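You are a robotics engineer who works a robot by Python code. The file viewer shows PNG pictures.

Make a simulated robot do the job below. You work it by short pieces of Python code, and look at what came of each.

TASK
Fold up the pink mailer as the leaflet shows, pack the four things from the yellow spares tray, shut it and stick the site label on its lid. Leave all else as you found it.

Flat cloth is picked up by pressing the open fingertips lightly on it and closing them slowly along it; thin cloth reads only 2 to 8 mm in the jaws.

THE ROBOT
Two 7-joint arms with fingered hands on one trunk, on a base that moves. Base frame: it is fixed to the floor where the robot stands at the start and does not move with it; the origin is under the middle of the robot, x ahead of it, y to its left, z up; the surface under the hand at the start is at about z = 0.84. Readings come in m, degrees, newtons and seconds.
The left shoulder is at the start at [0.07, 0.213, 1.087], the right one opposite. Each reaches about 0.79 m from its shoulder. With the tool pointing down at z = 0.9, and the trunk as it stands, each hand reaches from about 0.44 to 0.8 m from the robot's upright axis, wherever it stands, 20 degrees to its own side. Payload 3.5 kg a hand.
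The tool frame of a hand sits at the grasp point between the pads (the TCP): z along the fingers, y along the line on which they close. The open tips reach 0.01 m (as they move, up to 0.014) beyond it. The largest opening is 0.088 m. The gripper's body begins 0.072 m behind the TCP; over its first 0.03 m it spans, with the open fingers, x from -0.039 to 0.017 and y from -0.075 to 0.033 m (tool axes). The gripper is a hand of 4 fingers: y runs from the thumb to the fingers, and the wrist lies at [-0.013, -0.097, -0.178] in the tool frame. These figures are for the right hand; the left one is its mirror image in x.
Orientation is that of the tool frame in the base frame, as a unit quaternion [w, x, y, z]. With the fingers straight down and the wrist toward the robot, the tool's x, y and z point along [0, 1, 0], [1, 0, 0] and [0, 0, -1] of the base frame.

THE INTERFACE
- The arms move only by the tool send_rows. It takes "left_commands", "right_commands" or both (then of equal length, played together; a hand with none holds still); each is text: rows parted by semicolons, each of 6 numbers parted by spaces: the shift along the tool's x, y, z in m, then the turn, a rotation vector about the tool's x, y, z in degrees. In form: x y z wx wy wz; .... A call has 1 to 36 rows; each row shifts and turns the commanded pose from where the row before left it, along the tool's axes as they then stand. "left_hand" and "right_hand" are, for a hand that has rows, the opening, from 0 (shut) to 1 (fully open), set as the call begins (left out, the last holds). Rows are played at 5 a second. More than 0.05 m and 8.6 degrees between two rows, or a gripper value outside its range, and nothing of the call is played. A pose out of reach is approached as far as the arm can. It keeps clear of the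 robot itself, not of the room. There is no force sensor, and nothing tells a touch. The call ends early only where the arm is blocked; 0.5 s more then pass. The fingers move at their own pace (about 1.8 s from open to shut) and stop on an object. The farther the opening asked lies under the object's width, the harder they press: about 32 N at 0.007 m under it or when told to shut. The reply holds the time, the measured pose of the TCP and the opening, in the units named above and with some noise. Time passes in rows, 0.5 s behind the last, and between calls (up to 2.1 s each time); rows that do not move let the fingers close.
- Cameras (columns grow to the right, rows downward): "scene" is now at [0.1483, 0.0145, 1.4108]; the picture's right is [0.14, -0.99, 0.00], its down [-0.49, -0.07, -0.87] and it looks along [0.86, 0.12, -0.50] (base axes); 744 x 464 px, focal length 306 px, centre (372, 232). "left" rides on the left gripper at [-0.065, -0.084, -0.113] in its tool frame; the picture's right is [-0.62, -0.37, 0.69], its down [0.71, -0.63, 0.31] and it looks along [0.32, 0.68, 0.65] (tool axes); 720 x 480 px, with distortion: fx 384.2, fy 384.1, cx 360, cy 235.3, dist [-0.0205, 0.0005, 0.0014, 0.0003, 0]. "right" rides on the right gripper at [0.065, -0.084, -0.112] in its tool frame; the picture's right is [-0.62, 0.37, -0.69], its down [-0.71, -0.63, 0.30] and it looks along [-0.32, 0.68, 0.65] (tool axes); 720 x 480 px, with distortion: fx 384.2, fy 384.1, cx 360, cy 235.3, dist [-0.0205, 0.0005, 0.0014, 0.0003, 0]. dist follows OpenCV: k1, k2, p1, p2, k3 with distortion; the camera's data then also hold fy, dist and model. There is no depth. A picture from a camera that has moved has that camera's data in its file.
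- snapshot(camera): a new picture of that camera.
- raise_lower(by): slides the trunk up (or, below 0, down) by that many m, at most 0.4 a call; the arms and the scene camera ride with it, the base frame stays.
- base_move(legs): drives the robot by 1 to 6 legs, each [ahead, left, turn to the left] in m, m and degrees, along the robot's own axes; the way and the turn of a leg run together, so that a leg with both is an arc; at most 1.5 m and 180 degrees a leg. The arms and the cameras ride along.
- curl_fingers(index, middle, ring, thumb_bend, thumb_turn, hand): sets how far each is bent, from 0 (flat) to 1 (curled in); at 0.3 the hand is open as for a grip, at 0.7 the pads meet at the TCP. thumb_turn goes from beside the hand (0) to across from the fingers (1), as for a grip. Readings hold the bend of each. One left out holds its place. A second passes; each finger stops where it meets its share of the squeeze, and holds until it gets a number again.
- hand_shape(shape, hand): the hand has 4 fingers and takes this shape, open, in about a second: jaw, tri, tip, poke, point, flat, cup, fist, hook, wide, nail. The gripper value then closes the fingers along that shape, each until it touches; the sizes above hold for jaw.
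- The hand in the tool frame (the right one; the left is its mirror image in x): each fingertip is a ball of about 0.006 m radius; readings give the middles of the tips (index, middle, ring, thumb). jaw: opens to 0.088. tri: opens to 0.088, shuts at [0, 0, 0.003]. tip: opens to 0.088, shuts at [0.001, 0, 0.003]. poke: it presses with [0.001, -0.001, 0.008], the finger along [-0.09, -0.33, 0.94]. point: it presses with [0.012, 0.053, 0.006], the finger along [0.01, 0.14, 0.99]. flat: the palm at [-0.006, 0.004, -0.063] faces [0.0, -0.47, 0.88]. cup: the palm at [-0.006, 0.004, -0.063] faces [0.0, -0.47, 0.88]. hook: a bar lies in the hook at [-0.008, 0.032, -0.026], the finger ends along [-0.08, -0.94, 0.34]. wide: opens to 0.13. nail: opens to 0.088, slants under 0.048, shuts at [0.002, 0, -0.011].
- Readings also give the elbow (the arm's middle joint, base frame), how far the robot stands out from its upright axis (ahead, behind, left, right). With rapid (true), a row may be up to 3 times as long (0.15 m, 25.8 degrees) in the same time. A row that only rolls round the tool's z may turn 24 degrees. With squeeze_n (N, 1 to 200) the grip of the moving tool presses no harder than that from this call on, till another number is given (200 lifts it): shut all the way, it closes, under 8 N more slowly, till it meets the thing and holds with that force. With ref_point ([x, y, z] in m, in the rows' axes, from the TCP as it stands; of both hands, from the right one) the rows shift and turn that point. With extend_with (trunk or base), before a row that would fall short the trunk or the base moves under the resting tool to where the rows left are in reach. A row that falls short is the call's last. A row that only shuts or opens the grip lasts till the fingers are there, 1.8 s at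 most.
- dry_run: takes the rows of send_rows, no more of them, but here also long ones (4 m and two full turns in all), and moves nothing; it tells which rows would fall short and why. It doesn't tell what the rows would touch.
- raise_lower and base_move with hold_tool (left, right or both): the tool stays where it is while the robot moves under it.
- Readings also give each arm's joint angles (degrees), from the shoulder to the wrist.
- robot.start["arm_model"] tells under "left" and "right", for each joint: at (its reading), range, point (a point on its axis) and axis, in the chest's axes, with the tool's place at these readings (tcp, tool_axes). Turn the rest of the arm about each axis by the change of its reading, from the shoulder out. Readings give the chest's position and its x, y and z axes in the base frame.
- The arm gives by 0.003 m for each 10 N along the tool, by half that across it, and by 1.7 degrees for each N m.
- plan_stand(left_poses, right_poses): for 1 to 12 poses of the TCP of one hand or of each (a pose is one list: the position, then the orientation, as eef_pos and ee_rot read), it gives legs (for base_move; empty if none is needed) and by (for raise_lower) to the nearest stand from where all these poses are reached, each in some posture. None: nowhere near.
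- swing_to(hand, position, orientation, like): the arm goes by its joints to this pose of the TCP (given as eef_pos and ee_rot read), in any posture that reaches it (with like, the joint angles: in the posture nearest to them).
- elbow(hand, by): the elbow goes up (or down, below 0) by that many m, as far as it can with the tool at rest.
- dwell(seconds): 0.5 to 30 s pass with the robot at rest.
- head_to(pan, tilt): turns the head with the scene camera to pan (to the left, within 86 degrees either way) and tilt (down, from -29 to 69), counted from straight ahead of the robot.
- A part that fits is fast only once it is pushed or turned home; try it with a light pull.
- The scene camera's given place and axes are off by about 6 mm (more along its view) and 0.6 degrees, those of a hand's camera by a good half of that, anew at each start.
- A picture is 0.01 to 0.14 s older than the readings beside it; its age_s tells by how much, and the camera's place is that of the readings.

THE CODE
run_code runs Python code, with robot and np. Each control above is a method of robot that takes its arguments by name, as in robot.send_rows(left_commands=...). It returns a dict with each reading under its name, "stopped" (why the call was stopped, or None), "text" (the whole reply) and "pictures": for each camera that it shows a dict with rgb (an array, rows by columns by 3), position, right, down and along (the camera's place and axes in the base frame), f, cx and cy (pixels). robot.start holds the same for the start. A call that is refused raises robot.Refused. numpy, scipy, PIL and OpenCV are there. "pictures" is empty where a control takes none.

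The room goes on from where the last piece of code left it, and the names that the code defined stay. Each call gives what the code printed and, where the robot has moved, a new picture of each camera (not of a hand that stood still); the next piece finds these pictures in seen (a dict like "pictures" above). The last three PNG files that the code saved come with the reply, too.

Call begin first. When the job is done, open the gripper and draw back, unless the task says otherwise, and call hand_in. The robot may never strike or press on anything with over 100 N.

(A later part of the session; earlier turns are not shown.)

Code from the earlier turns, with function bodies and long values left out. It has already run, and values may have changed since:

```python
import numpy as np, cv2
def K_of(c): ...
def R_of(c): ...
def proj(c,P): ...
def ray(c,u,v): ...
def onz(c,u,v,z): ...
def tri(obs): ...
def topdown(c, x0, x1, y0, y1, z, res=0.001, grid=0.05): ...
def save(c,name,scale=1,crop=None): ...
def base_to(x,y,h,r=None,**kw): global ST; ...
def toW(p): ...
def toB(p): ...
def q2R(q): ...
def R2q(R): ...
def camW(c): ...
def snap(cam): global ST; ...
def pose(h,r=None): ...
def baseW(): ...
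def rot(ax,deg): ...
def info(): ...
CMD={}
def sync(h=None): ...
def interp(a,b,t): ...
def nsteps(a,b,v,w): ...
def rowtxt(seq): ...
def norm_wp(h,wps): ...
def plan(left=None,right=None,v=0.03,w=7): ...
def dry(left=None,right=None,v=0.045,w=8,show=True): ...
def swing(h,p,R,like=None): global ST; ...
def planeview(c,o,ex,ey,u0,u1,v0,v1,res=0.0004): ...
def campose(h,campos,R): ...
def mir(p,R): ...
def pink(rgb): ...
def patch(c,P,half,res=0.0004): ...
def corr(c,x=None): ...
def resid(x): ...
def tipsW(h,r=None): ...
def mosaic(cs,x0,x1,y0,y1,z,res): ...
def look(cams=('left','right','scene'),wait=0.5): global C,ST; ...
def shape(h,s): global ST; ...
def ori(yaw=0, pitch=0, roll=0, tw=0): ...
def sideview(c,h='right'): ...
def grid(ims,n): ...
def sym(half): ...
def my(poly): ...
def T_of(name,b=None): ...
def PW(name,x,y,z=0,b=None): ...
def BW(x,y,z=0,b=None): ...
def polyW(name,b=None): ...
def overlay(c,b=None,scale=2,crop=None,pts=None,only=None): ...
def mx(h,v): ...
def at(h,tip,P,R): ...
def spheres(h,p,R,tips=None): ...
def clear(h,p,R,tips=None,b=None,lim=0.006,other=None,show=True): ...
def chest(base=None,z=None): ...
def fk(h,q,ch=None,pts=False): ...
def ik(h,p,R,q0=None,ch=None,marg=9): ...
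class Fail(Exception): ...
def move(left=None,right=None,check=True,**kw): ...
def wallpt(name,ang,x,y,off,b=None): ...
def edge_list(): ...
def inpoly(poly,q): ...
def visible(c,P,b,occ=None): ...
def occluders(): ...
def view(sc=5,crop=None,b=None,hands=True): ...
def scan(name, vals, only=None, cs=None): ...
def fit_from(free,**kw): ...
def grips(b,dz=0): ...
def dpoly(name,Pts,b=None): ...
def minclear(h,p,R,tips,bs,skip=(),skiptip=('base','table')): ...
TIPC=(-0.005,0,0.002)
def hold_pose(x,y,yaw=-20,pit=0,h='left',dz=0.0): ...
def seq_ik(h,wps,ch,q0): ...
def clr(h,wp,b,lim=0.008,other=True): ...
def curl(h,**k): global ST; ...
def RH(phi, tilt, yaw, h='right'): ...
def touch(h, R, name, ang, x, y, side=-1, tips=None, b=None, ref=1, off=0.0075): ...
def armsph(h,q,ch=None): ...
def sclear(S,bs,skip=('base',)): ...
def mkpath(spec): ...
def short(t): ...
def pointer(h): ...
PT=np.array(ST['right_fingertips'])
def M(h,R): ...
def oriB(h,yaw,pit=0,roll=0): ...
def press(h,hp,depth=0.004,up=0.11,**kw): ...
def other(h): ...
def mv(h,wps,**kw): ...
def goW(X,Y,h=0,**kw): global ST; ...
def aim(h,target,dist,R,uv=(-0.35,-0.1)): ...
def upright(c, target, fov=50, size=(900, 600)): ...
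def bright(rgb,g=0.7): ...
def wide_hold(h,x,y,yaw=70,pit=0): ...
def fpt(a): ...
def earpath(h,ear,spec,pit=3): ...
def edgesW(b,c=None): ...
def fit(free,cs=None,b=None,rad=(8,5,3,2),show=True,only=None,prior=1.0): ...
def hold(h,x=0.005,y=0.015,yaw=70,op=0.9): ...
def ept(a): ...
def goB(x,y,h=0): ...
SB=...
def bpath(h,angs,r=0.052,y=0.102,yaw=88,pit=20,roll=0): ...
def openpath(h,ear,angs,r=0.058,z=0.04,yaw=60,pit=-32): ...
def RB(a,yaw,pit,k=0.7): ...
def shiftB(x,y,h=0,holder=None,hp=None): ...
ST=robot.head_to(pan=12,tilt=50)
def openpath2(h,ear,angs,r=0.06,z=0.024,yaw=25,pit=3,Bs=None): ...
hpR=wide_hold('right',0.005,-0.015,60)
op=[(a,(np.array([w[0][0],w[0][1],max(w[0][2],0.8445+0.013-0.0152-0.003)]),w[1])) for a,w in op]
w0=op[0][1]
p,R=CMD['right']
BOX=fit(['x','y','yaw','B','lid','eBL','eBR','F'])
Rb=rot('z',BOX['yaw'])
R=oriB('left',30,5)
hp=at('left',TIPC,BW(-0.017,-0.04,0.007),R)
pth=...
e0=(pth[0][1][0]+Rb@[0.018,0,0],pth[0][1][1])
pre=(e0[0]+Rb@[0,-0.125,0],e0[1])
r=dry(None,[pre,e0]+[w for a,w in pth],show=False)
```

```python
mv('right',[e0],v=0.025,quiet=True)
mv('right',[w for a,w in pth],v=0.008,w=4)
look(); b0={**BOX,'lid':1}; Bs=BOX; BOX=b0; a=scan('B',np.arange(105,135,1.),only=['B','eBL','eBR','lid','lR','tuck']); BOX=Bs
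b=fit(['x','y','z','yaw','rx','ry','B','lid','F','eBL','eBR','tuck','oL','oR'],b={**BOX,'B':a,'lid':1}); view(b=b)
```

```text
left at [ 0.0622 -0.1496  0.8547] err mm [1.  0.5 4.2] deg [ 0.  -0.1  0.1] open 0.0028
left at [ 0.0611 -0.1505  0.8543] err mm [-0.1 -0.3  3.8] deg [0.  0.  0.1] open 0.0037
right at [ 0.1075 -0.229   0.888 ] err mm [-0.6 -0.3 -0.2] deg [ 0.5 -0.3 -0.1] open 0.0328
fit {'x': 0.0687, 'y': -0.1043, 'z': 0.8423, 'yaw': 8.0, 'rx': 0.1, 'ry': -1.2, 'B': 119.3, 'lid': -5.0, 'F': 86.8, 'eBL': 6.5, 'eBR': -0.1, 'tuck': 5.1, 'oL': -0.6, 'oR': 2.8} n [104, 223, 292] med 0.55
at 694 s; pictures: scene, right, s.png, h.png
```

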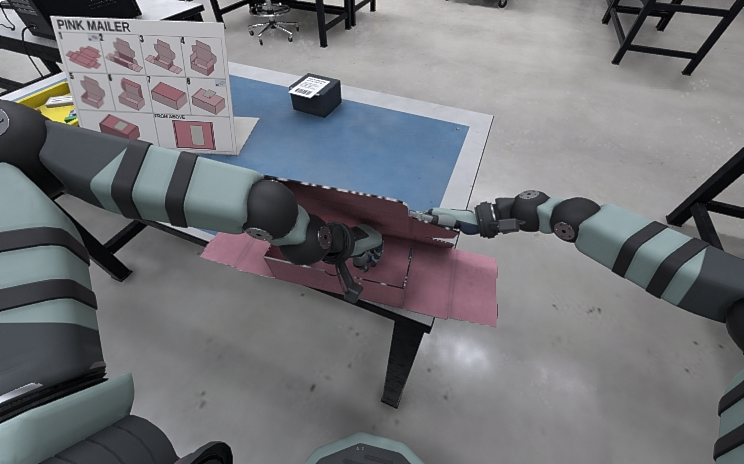

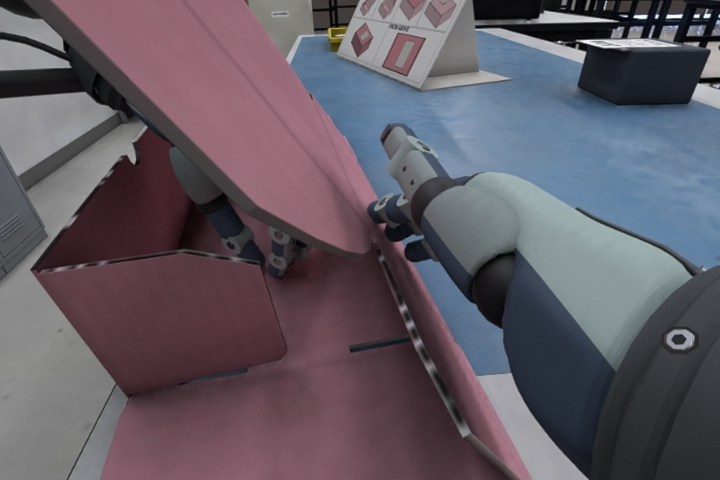

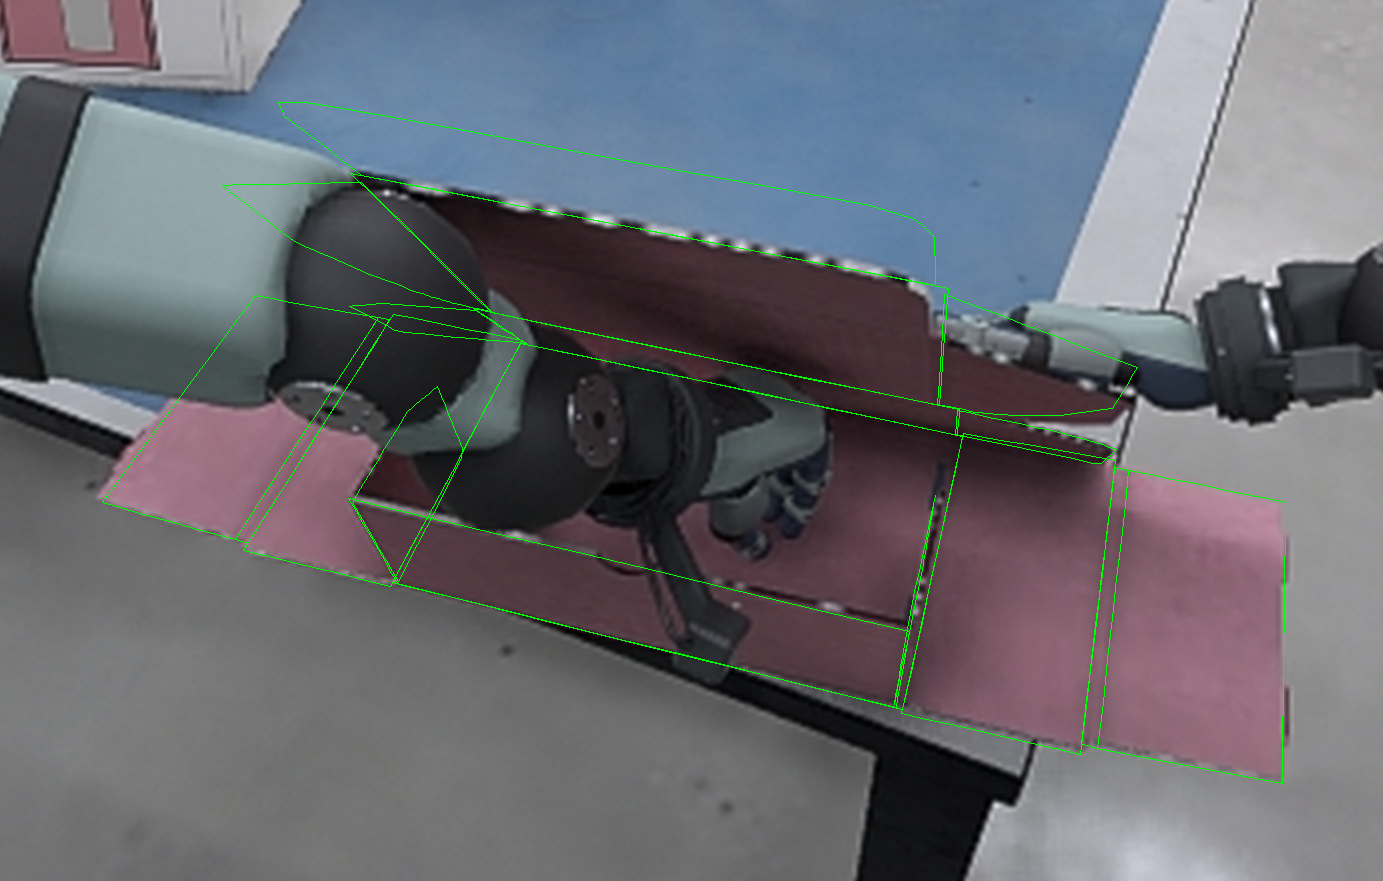

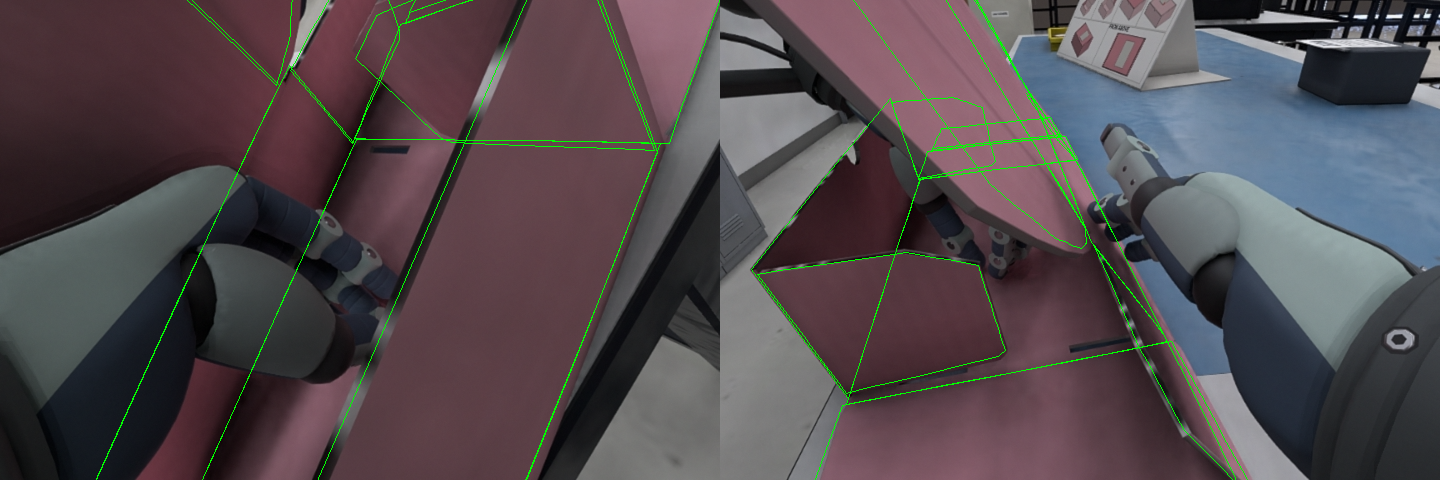

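```python
b=fit(['x','y','yaw','ry','B','lid','F','eBR','tuck','lR'],b={**BOX,'x':0.0687,'y':-0.1043,'yaw':8,'B':123,'lid':2})
BOX.update(x=b['x'],y=b['y'],yaw=b['yaw']); Rb=rot('z',BOX['yaw'])
p2=mkpath([(134,55,15,84,.054,-.085)]); print(p2[0][1][0]-CMD['right'][0])
mv('right',[p2[0][1]],v=0.003,w=3)
look(); b=fit(['x','y','yaw','ry','B','lid','F','eBR','tuck','lR'],b={**b,'B':b['B']+4}); view(b=b)
```

```text
fit {'x': 0.0677, 'y': -0.105, 'yaw': 8.2, 'ry': -1.6, 'B': 117.0, 'lid': 14.5, 'F': 88.5, 'eBR': 2.5, 'tuck': -19.1, 'lR': -1.3} n [90, 228, 240] med 0.71
[-0.0129 -0.004   0.0012]
left at [ 0.0599 -0.1503  0.8525] err mm [-1.4 -0.2  2. ] deg [ 0.2  0.1 -0.1] open 0.0027
right at [ 0.099  -0.2336  0.8903] err mm [ 3.7 -1.   0.9] deg [ 0.7 -0.8 -1. ] open 0.0338
fit {'x': 0.0667, 'y': -0.1061, 'yaw': 7.9, 'ry': -1.6, 'B': 121.0, 'lid': 10.4, 'F': 89.0, 'eBR': 2.5, 'tuck': -7.6, 'lR': 3.2} n [102, 238, 222] med 0.65
at 696 s; pictures: scene, right, s.png, h.png
```

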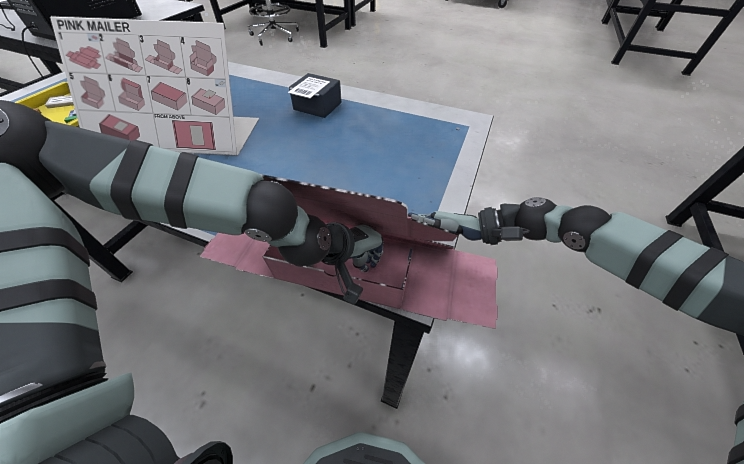

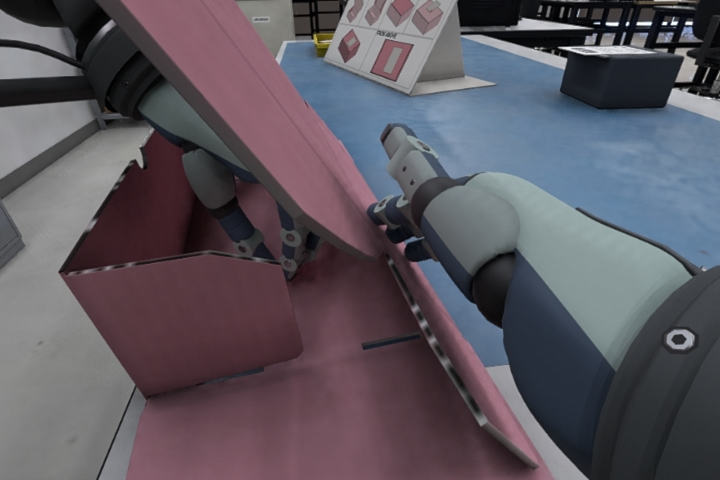

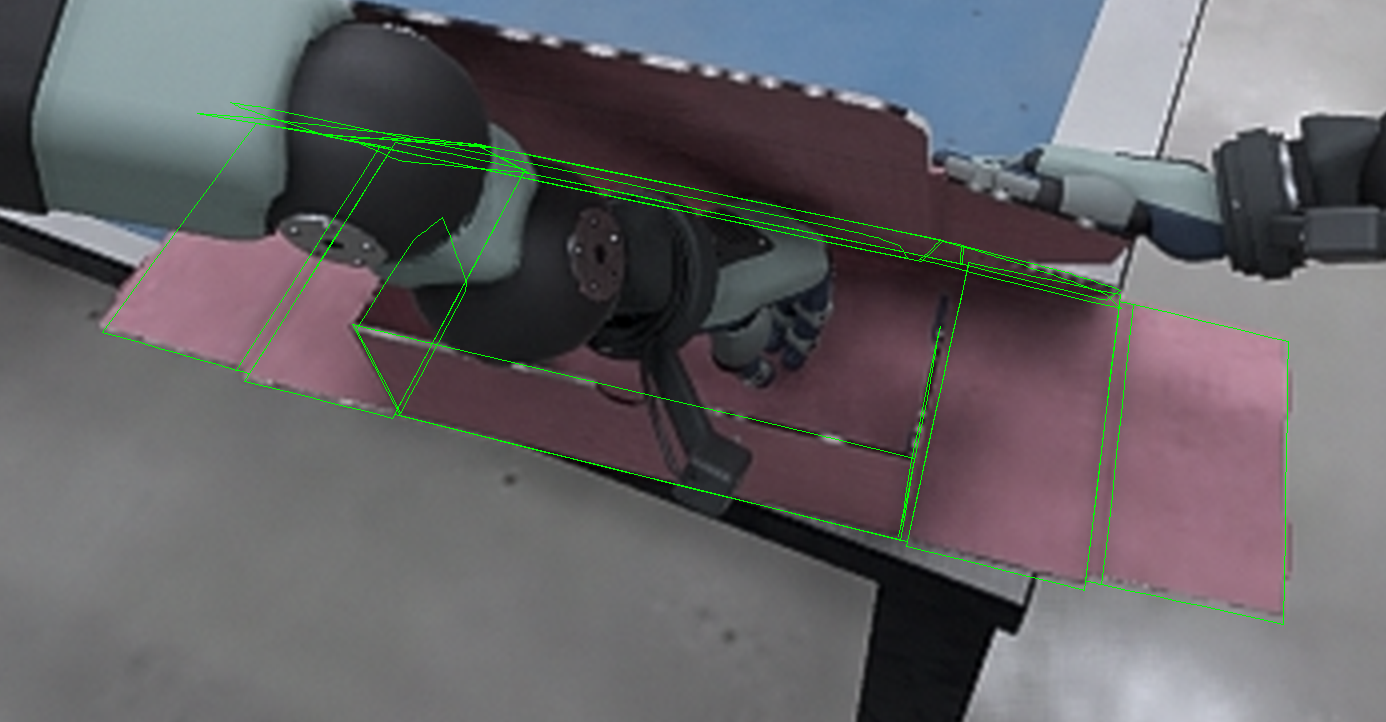

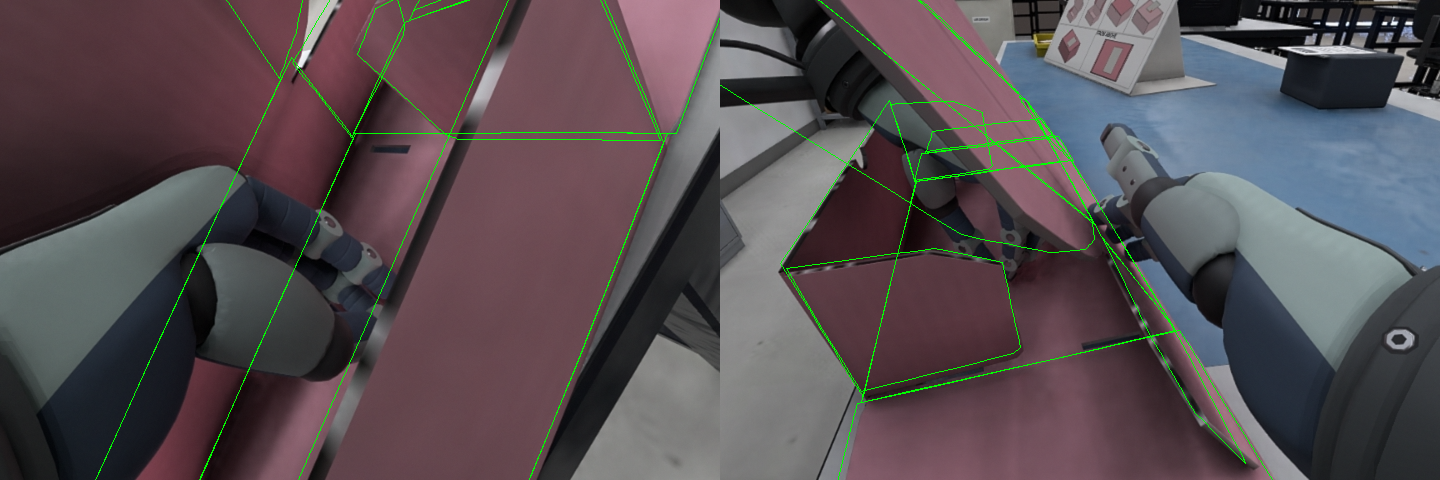

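```python
b=fit(['x','y','yaw','ry','B','lid','F','eBR','tuck','lR'],b={**b,'B':126,'lid':-5,'tuck':3,'lR':3})
BOX.update(x=b['x'],y=b['y'],yaw=b['yaw']); Rb=rot('z',BOX['yaw'])
back=mkpath([(120,65,15,84,.052,-.085),(105,80,15,84,.052,-.085),(90,85,15,84,.052,-.088),(66,85,15,84,.052,-.09)])
mv('right',[w for a,w in back],v=0.012,w=6)
look(); BOX['lid']=0; BOX['B']=scan('B',np.arange(65,100,1.),only=['B','eBL','eBR']); BOX['lid']=scan('lid',np.arange(-15,15,1.),only=['lid','lR','lL','tuck']); BOX=fit(['x','y','yaw','B','lid','F','eBL','eBR','tuck','lL','lR']); view()
```

```text
fit {'x': 0.0667, 'y': -0.1066, 'yaw': 7.9, 'ry': -1.7, 'B': 122.3, 'lid': -3.4, 'F': 89.2, 'eBR': 1.5, 'tuck': 1.6, 'lR': 4.1} n [105, 229, 281] med 0.69
left at [ 0.0602 -0.1505  0.8524] err mm [-1.  -0.4  1.9] deg [0.2 0.1 0.1] open 0.0048
right at [ 0.1593 -0.2256  0.9045] err mm [-0.4  0.6  0.3] deg [ 0.3 -0.6  0.3] open 0.0347
fit {'x': 0.0665, 'y': -0.1055, 'yaw': 7.6, 'B': 90.0, 'lid': 0.8, 'F': 85.2, 'eBL': 6.5, 'eBR': 4.4, 'tuck': 4.5, 'lL': 3.6, 'lR': 3.1} n [96, 220, 342] med 0.54
at 700 s; pictures: scene, right, s.png, h.png
```

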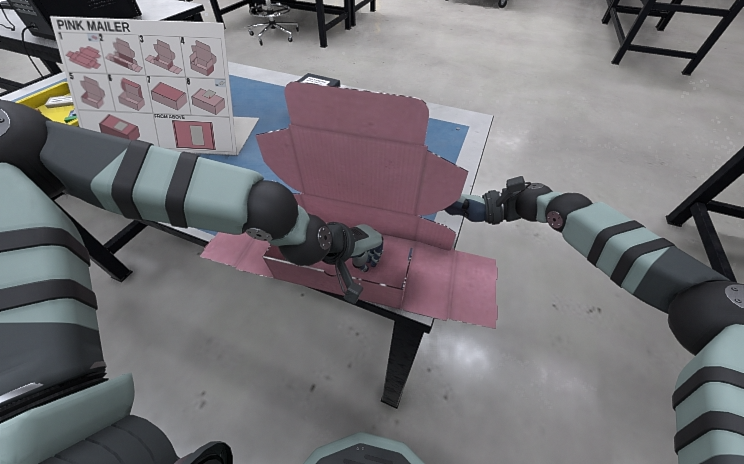

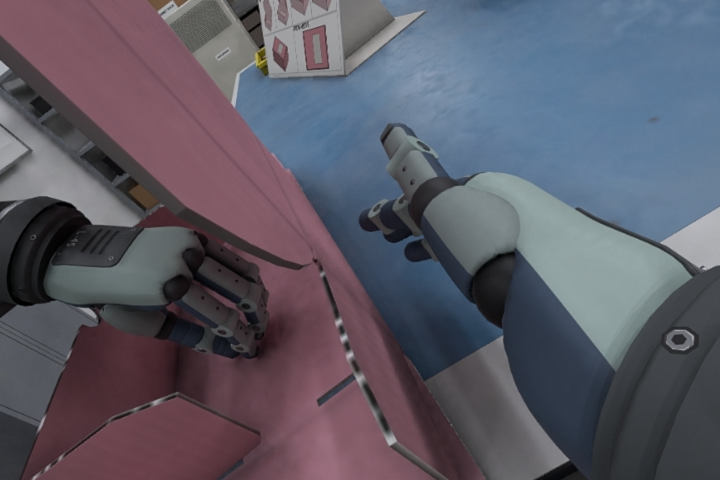

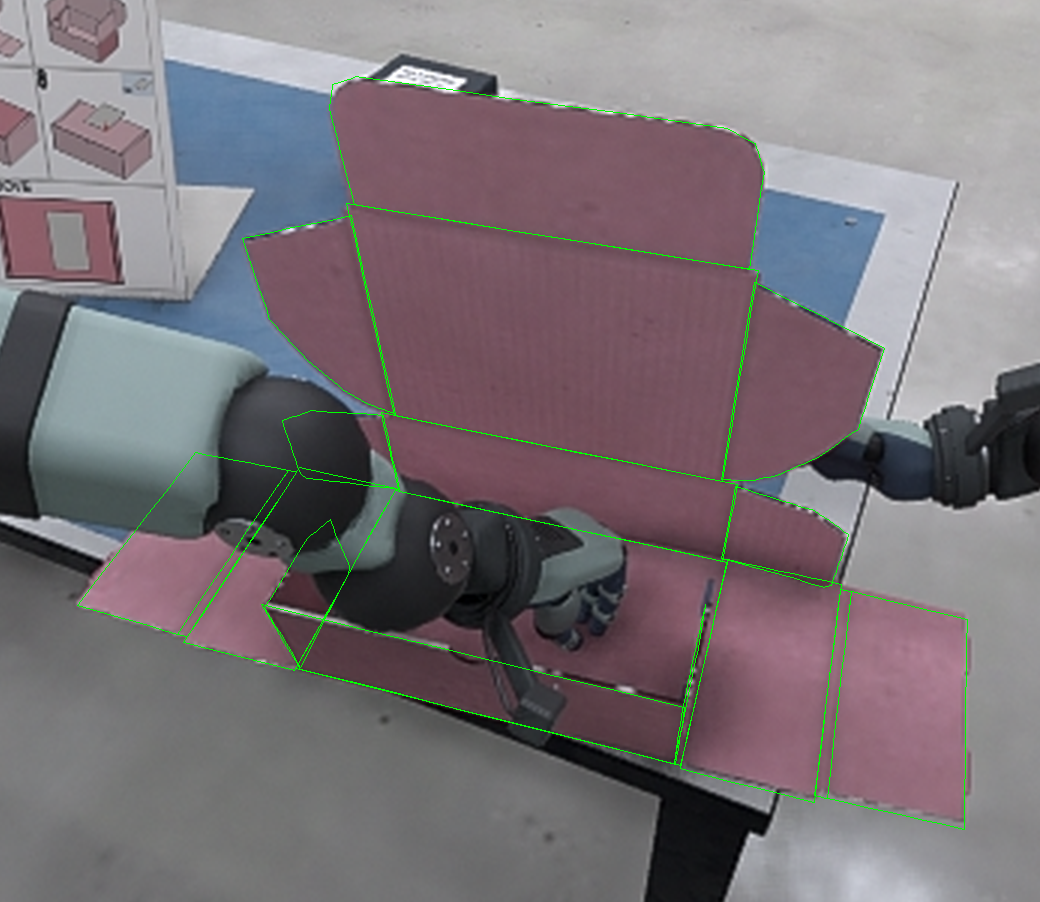

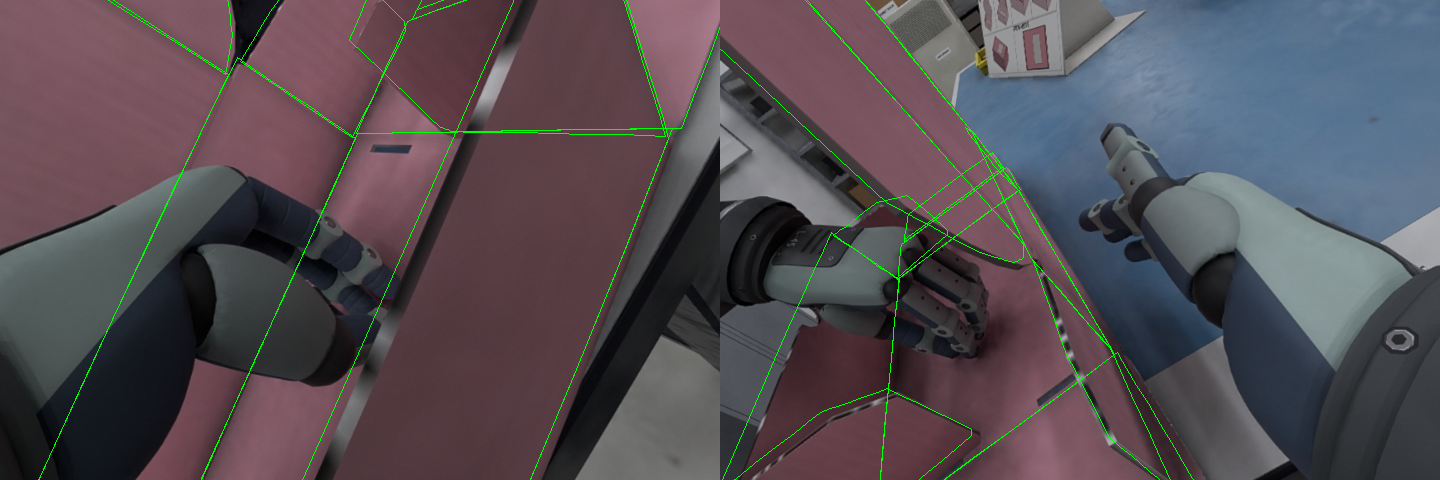

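```python
print(SB)
p,R=CMD['right']
mv('right',[(p+Rb@[0.01,-0.15,0.01],R)],quiet=True)
pointer('right')
p,R=CMD['left']; move(left=(p+[0,0,0.02],R),v=0.01,quiet=True)
hpL=wide_hold('left',0.0,0.01,60)
move(left=(hpL[0]+[0,0,0.03],hpL[1]),v=0.02,quiet=True)
move(left=(hpL[0]+[0,0,0.03],hpL[1]),lh=0.9,hold=8,quiet=True)
look(); BOX=fit(['x','y','yaw','B','lid','F','eBL','eBR','eFL','eFR']); Rb=rot('z',BOX['yaw'])
hpL=wide_hold('left',0.0,0.01,60); print(clr('left',hpL,BOX))
move(left=(hpL[0]+[0,0,0.01],hpL[1]),v=0.01,quiet=True); move(left=(hpL[0]+[0,0,-0.006],hpL[1]),v=0.005)
ep=earpath('right','eBR',SB)
for a,w in ep: print(a,(w[0]+w[1]@PT[0]),clr('right',w,{**BOX,'eBR':max(a,4)}))
print([round(e,1) for q,e in seq_ik('right',[w for a,w in ep],chest(),ST['right_joint angles'])])
```

```text
[(-14, 0.063, 0.021, 82), (0, 0.062, 0.021, 82), (20, 0.06, 0.021, 82), (40, 0.058, 0.023, 80), (60, 0.057, 0.025, 78), (80, 0.057, 0.026, 76), (100, 0.057, 0.026, 76), (112, 0.057, 0.026, 76), (124, 0.057, 0.026, 78)]
[[0.0093, 0.0779, -0.0169], [-0.0076, -0.0067, -0.0485], [-0.0207, -0.008, -0.0533], [0.0161, 0.0282, -0.0227]] [0.03, 1.0, 1.0, 1.0, 0.86]
fit {'x': 0.0667, 'y': -0.1056, 'yaw': 8.0, 'B': 91.4, 'lid': -1.0, 'F': 85.2, 'eBL': 6.5, 'eBR': 5.3, 'eFL': 116.2, 'eFR': 89.9} n [188, 375, 411] med 0.53
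{'f0/base': -2, 'f1/base': -3, 'f2/base': 1, 'thumb/base': -2, 'f0/table': 0, 'f1/table': -1, 'f2/table': 3, 'thumb/table': 0}
left at [ 0.0592 -0.1008  0.8514] err mm [-2.1 -2.   4.4] deg [-0.5 -0.6  0.1] open 0.0802
-14 [ 0.1915 -0.2686  0.8661] {}
0 [ 0.177  -0.2735  0.8657] {'f0/eBR': 6}
20 [ 0.1558 -0.2735  0.8652] {'f0/eBR': 1}
40 [ 0.1365 -0.2666  0.8667] {'f0/eBR': 0}
60 [ 0.1204 -0.2546  0.8684] {'f0/eBR': -1}
80 [ 0.1086 -0.2384  0.8691] {'f0/eBR': -2}
100 [ 0.1031 -0.2192  0.8691] {'f0/eBR': -3}
112 [ 0.1031 -0.2071  0.8691] {'f0/eBR': -3}
124 [ 0.1057 -0.1954  0.8692] {'f0/eBR': -3}
[np.float64(0.0), np.float64(0.0), np.float64(0.0), np.float64(0.0), np.float64(0.0), np.float64(0.0), np.float64(0.0), np.float64(0.0), np.float64(0.0)]
at 713 s; pictures: scene, right, left
```

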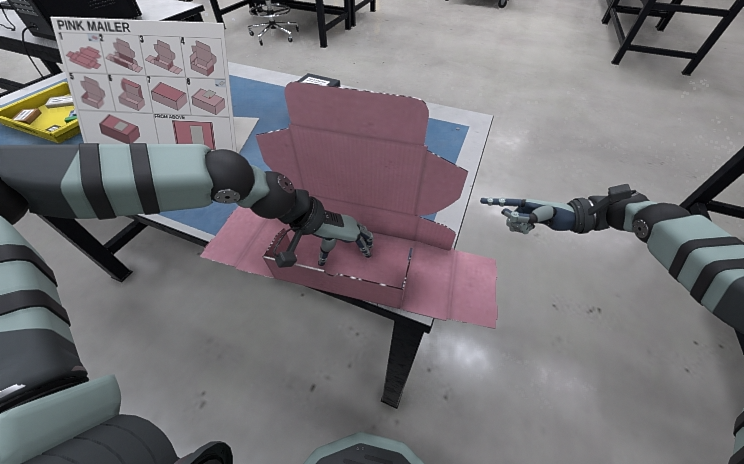

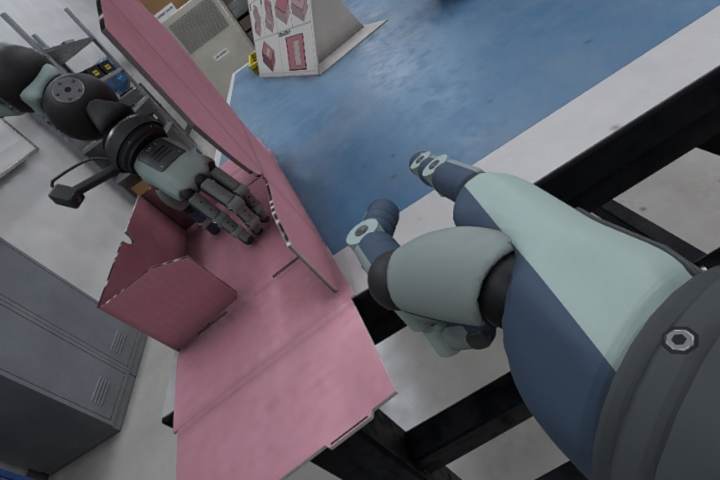

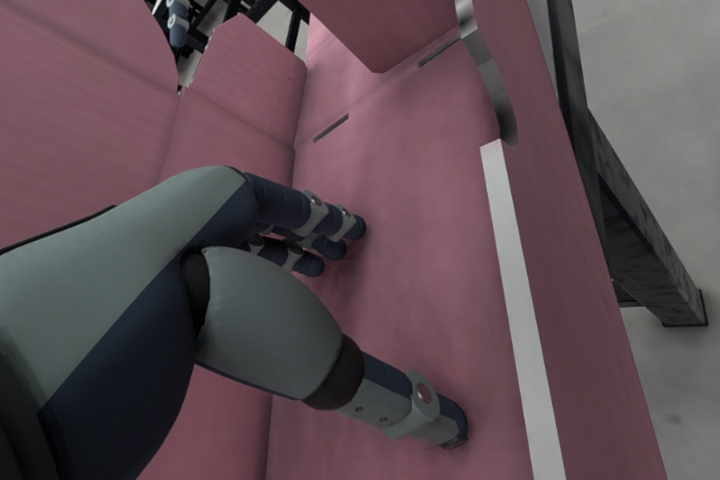

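```python
BOX['eFL']=90
SB2=[(-14,0.063,0.026,82),(0,0.062,0.026,82),(20,0.060,0.026,82),(40,0.058,0.026,80),(60,0.057,0.025,78),(80,0.057,0.024,76),(100,0.057,0.0225,76),(112,0.057,0.0215,76),(122,0.057,0.0205,78)]
BOX['B']=90.5
ep=earpath('right','eBR',SB2)
w0=ep[0][1]; pre=(w0[0]+Rb@[0.0,-0.05,0.03],w0[1])
mv('right',[pre],quiet=True); mv('right',[w0],v=0.015,quiet=True)
mv('right',[w for a,w in ep[1:6]],v=0.009)
look(); BOX=fit_from(['x','y','yaw','B','lid','eBR'],eBR=78); view()
```

```text
left at [ 0.0589 -0.1003  0.8515] err mm [-2.5 -1.5  4.5] deg [-0.6 -0.9 -0. ] open 0.0794
left at [ 0.0592 -0.1004  0.8513] err mm [-2.2 -1.6  4.3] deg [-0.6 -0.8 -0. ] open 0.0808
left at [ 0.0596 -0.1009  0.8512] err mm [-1.8 -2.1  4.2] deg [-0.5 -0.6  0.1] open 0.0787
right at [ 0.1109 -0.3155  0.8477] err mm [-0.4  0.2 -1.1] deg [ 0.  -0.2  0.1] open 0.0405
fit {'x': 0.067, 'y': -0.1045, 'yaw': 7.9, 'B': 83.4, 'lid': -0.2, 'eBR': 81.5} n [150, 151, 384] med 0.50
at 722 s; pictures: scene, right, s.png, h.png
```

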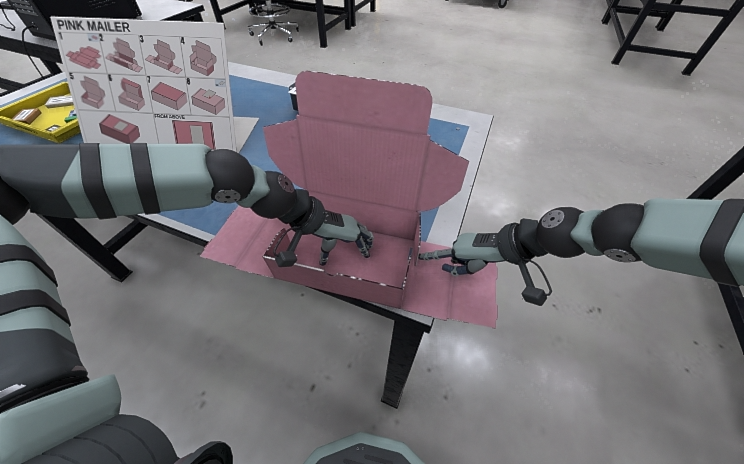

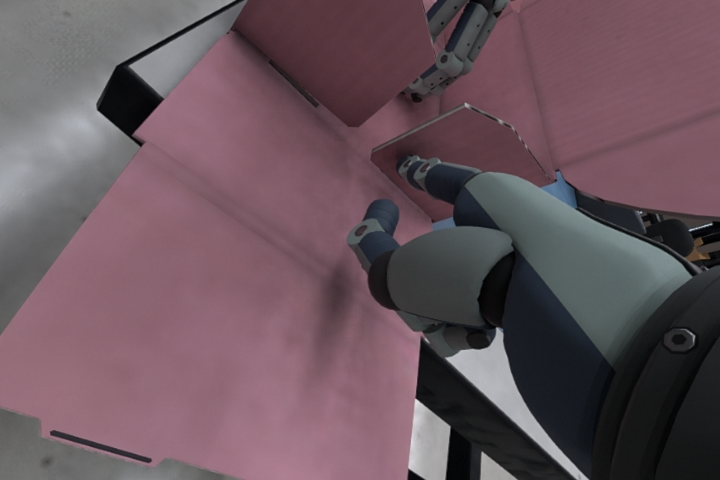

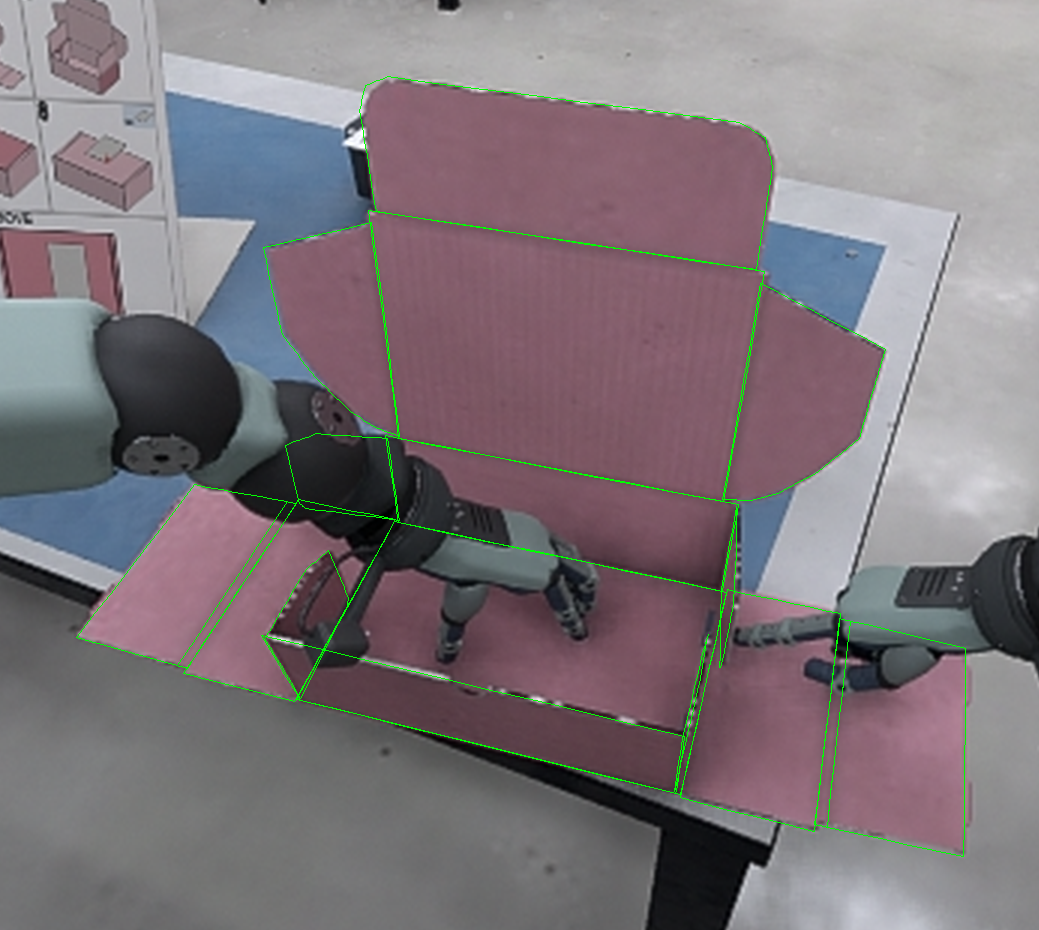

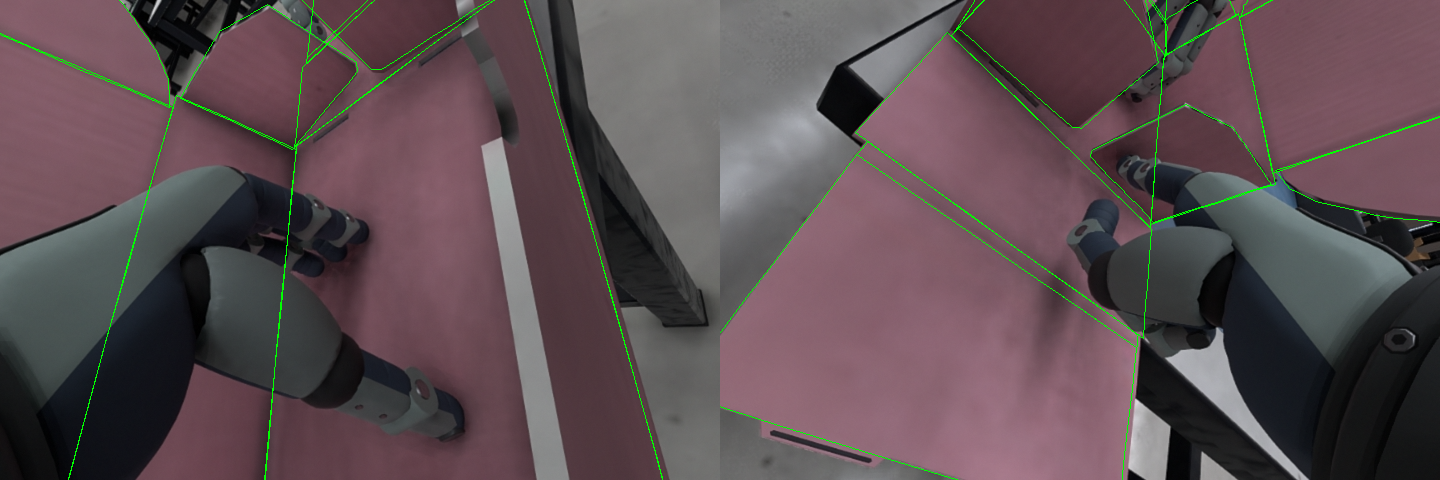

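```python
b=dict(BOX); BOX['B']=90.5
tp=pose('right'); q=np.linalg.inv(Rb)@(tp[0]+tp[1]@PT[0]-BW(0,0)); print('tip box',q)
ep=earpath('right','eBR',[(90,0.0585,0.0215,76),(102,0.060,0.019,76)])
mv('right',[w for a,w in ep],v=0.005)
look(); BOX=fit(['x','y','yaw','B','lid','eBR'],b={**b,'eBR':101,'B':85},rad=(12,8,5,3,2)); view()
```

```text
tip box [ 0.0237 -0.138   0.023 ]
left at [ 0.0594 -0.1006  0.8512] err mm [-1.9 -1.8  4.2] deg [-0.4 -0.6  0.1] open 0.0786
right at [ 0.1024 -0.2934  0.8441] err mm [-0.2 -0.3  0.4] deg [ 0.2 -0.2 -0.2] open 0.038
fit {'x': 0.067, 'y': -0.1041, 'yaw': 8.0, 'B': 83.1, 'lid': 0.3, 'eBR': 108.9} n [144, 124, 362] med 0.49
at 725 s; pictures: scene, right, s.png, h.png
```

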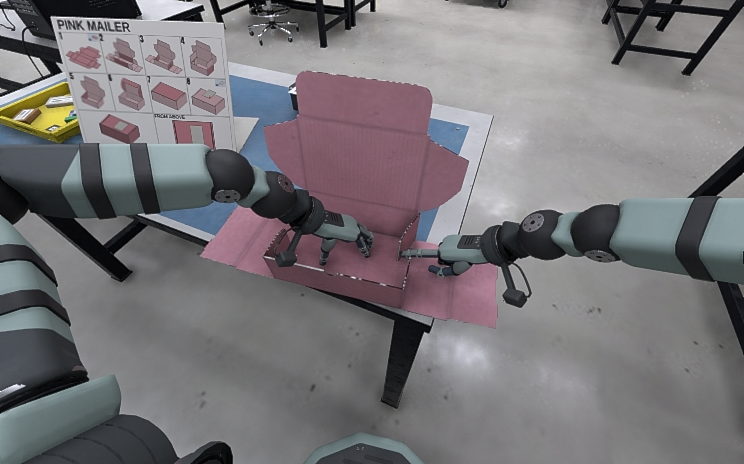

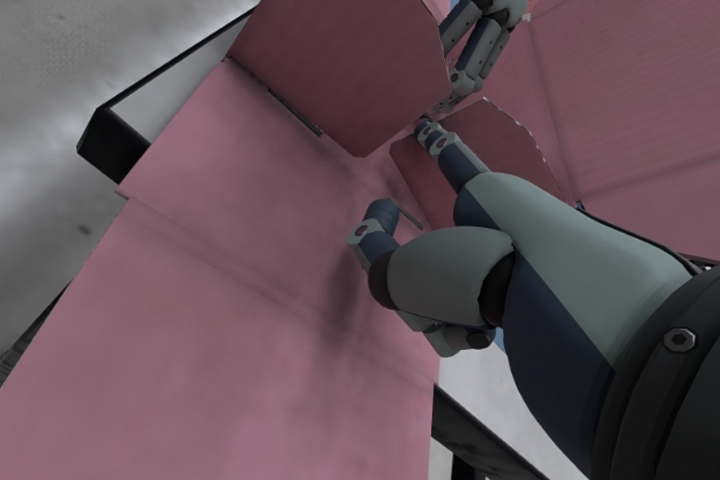

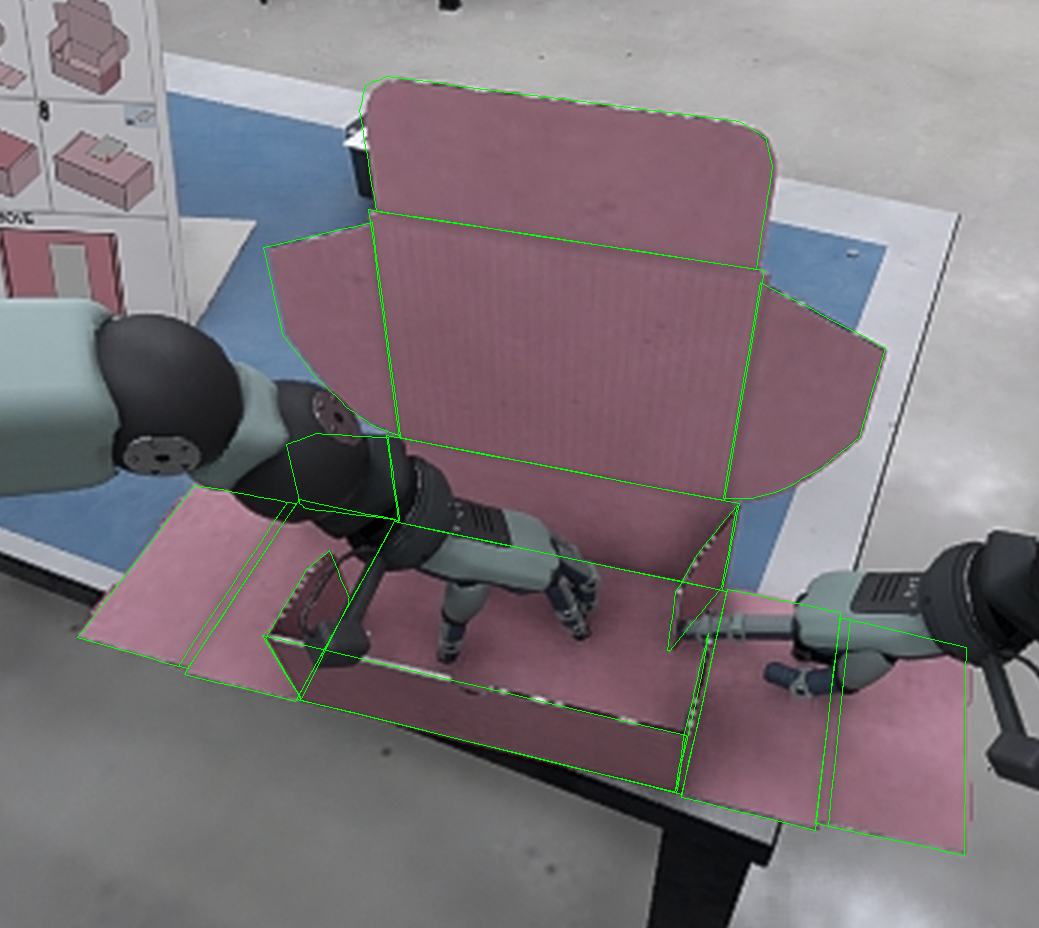

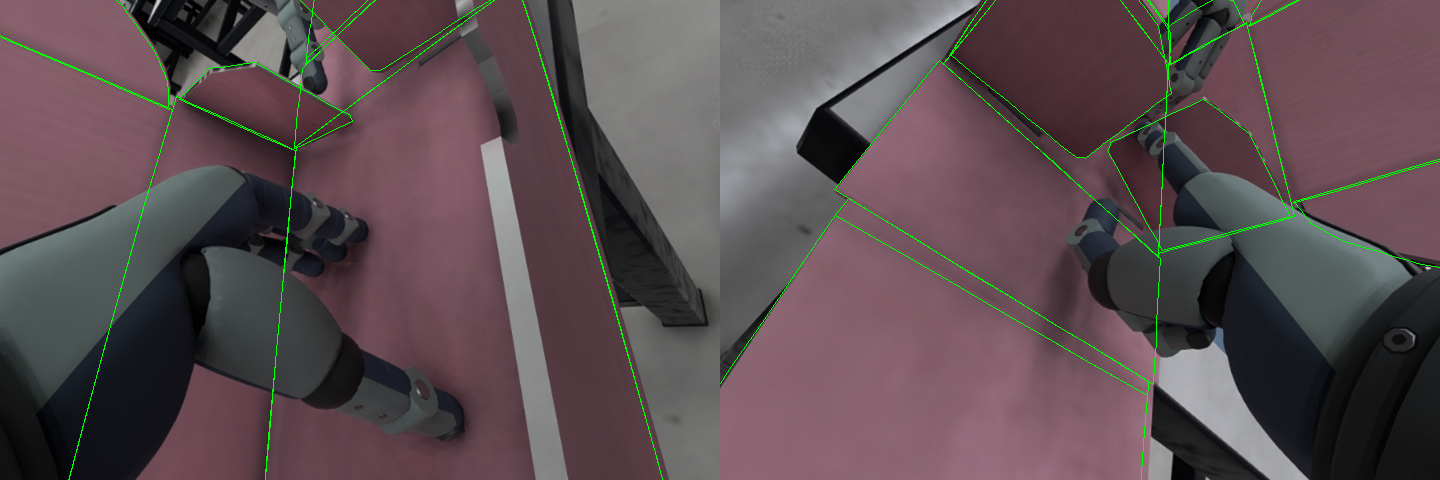

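```python
print(ST['right_fingertips'],ST['right_bend'])
p,R=CMD['right']
mv('right',[(p+Rb@[0.001,0.007,-0.001],R)],v=0.003)
look(); b=fit(['x','y','yaw','B','lid','eBR'],b={**BOX,'eBR':116})
p,R=CMD['right']
mv('right',[(p+Rb@[-0.002,-0.02,0.0],R),(p+Rb@[-0.002,-0.05,0.003],R)],v=0.006)
look(); BOX=fit_from(['x','y','yaw','B','lid','eBR','eFR','F'],eBR=90); view()
```

```text
[[0.0193, 0.085, -0.0267], [-0.0076, -0.0067, -0.0485], [-0.0207, -0.008, -0.0533], [0.0161, 0.0282, -0.0227]] [0.0, 1.0, 1.0, 1.0, 0.86]
left at [ 0.0594 -0.1006  0.8512] err mm [-1.9 -1.8  4.2] deg [-0.5 -0.6  0.1] open 0.0786
right at [ 0.1028 -0.285   0.8419] err mm [ 0.2  1.1 -0.8] deg [ 0.  -0.2 -0.2] open 0.0372
fit {'x': 0.067, 'y': -0.1042, 'yaw': 8.1, 'B': 80.7, 'lid': 0.1, 'eBR': 117.7} n [152, 115, 357] med 0.49
left at [ 0.0594 -0.1007  0.8512] err mm [-1.9 -1.9  4.2] deg [-0.4 -0.6  0.1] open 0.0786
right at [ 0.1071 -0.3366  0.8459] err mm [-0.5 -0.7  0.2] deg [ 0.1 -0.3 -0.2] open 0.0383
fit {'x': 0.0669, 'y': -0.104, 'yaw': 7.8, 'B': 80.4, 'lid': 0.4, 'eBR': 75.1, 'eFR': 90.5, 'F': 85.2} n [154, 170, 394] med 0.50
at 729 s; pictures: scene, right, s.png, h.png
```

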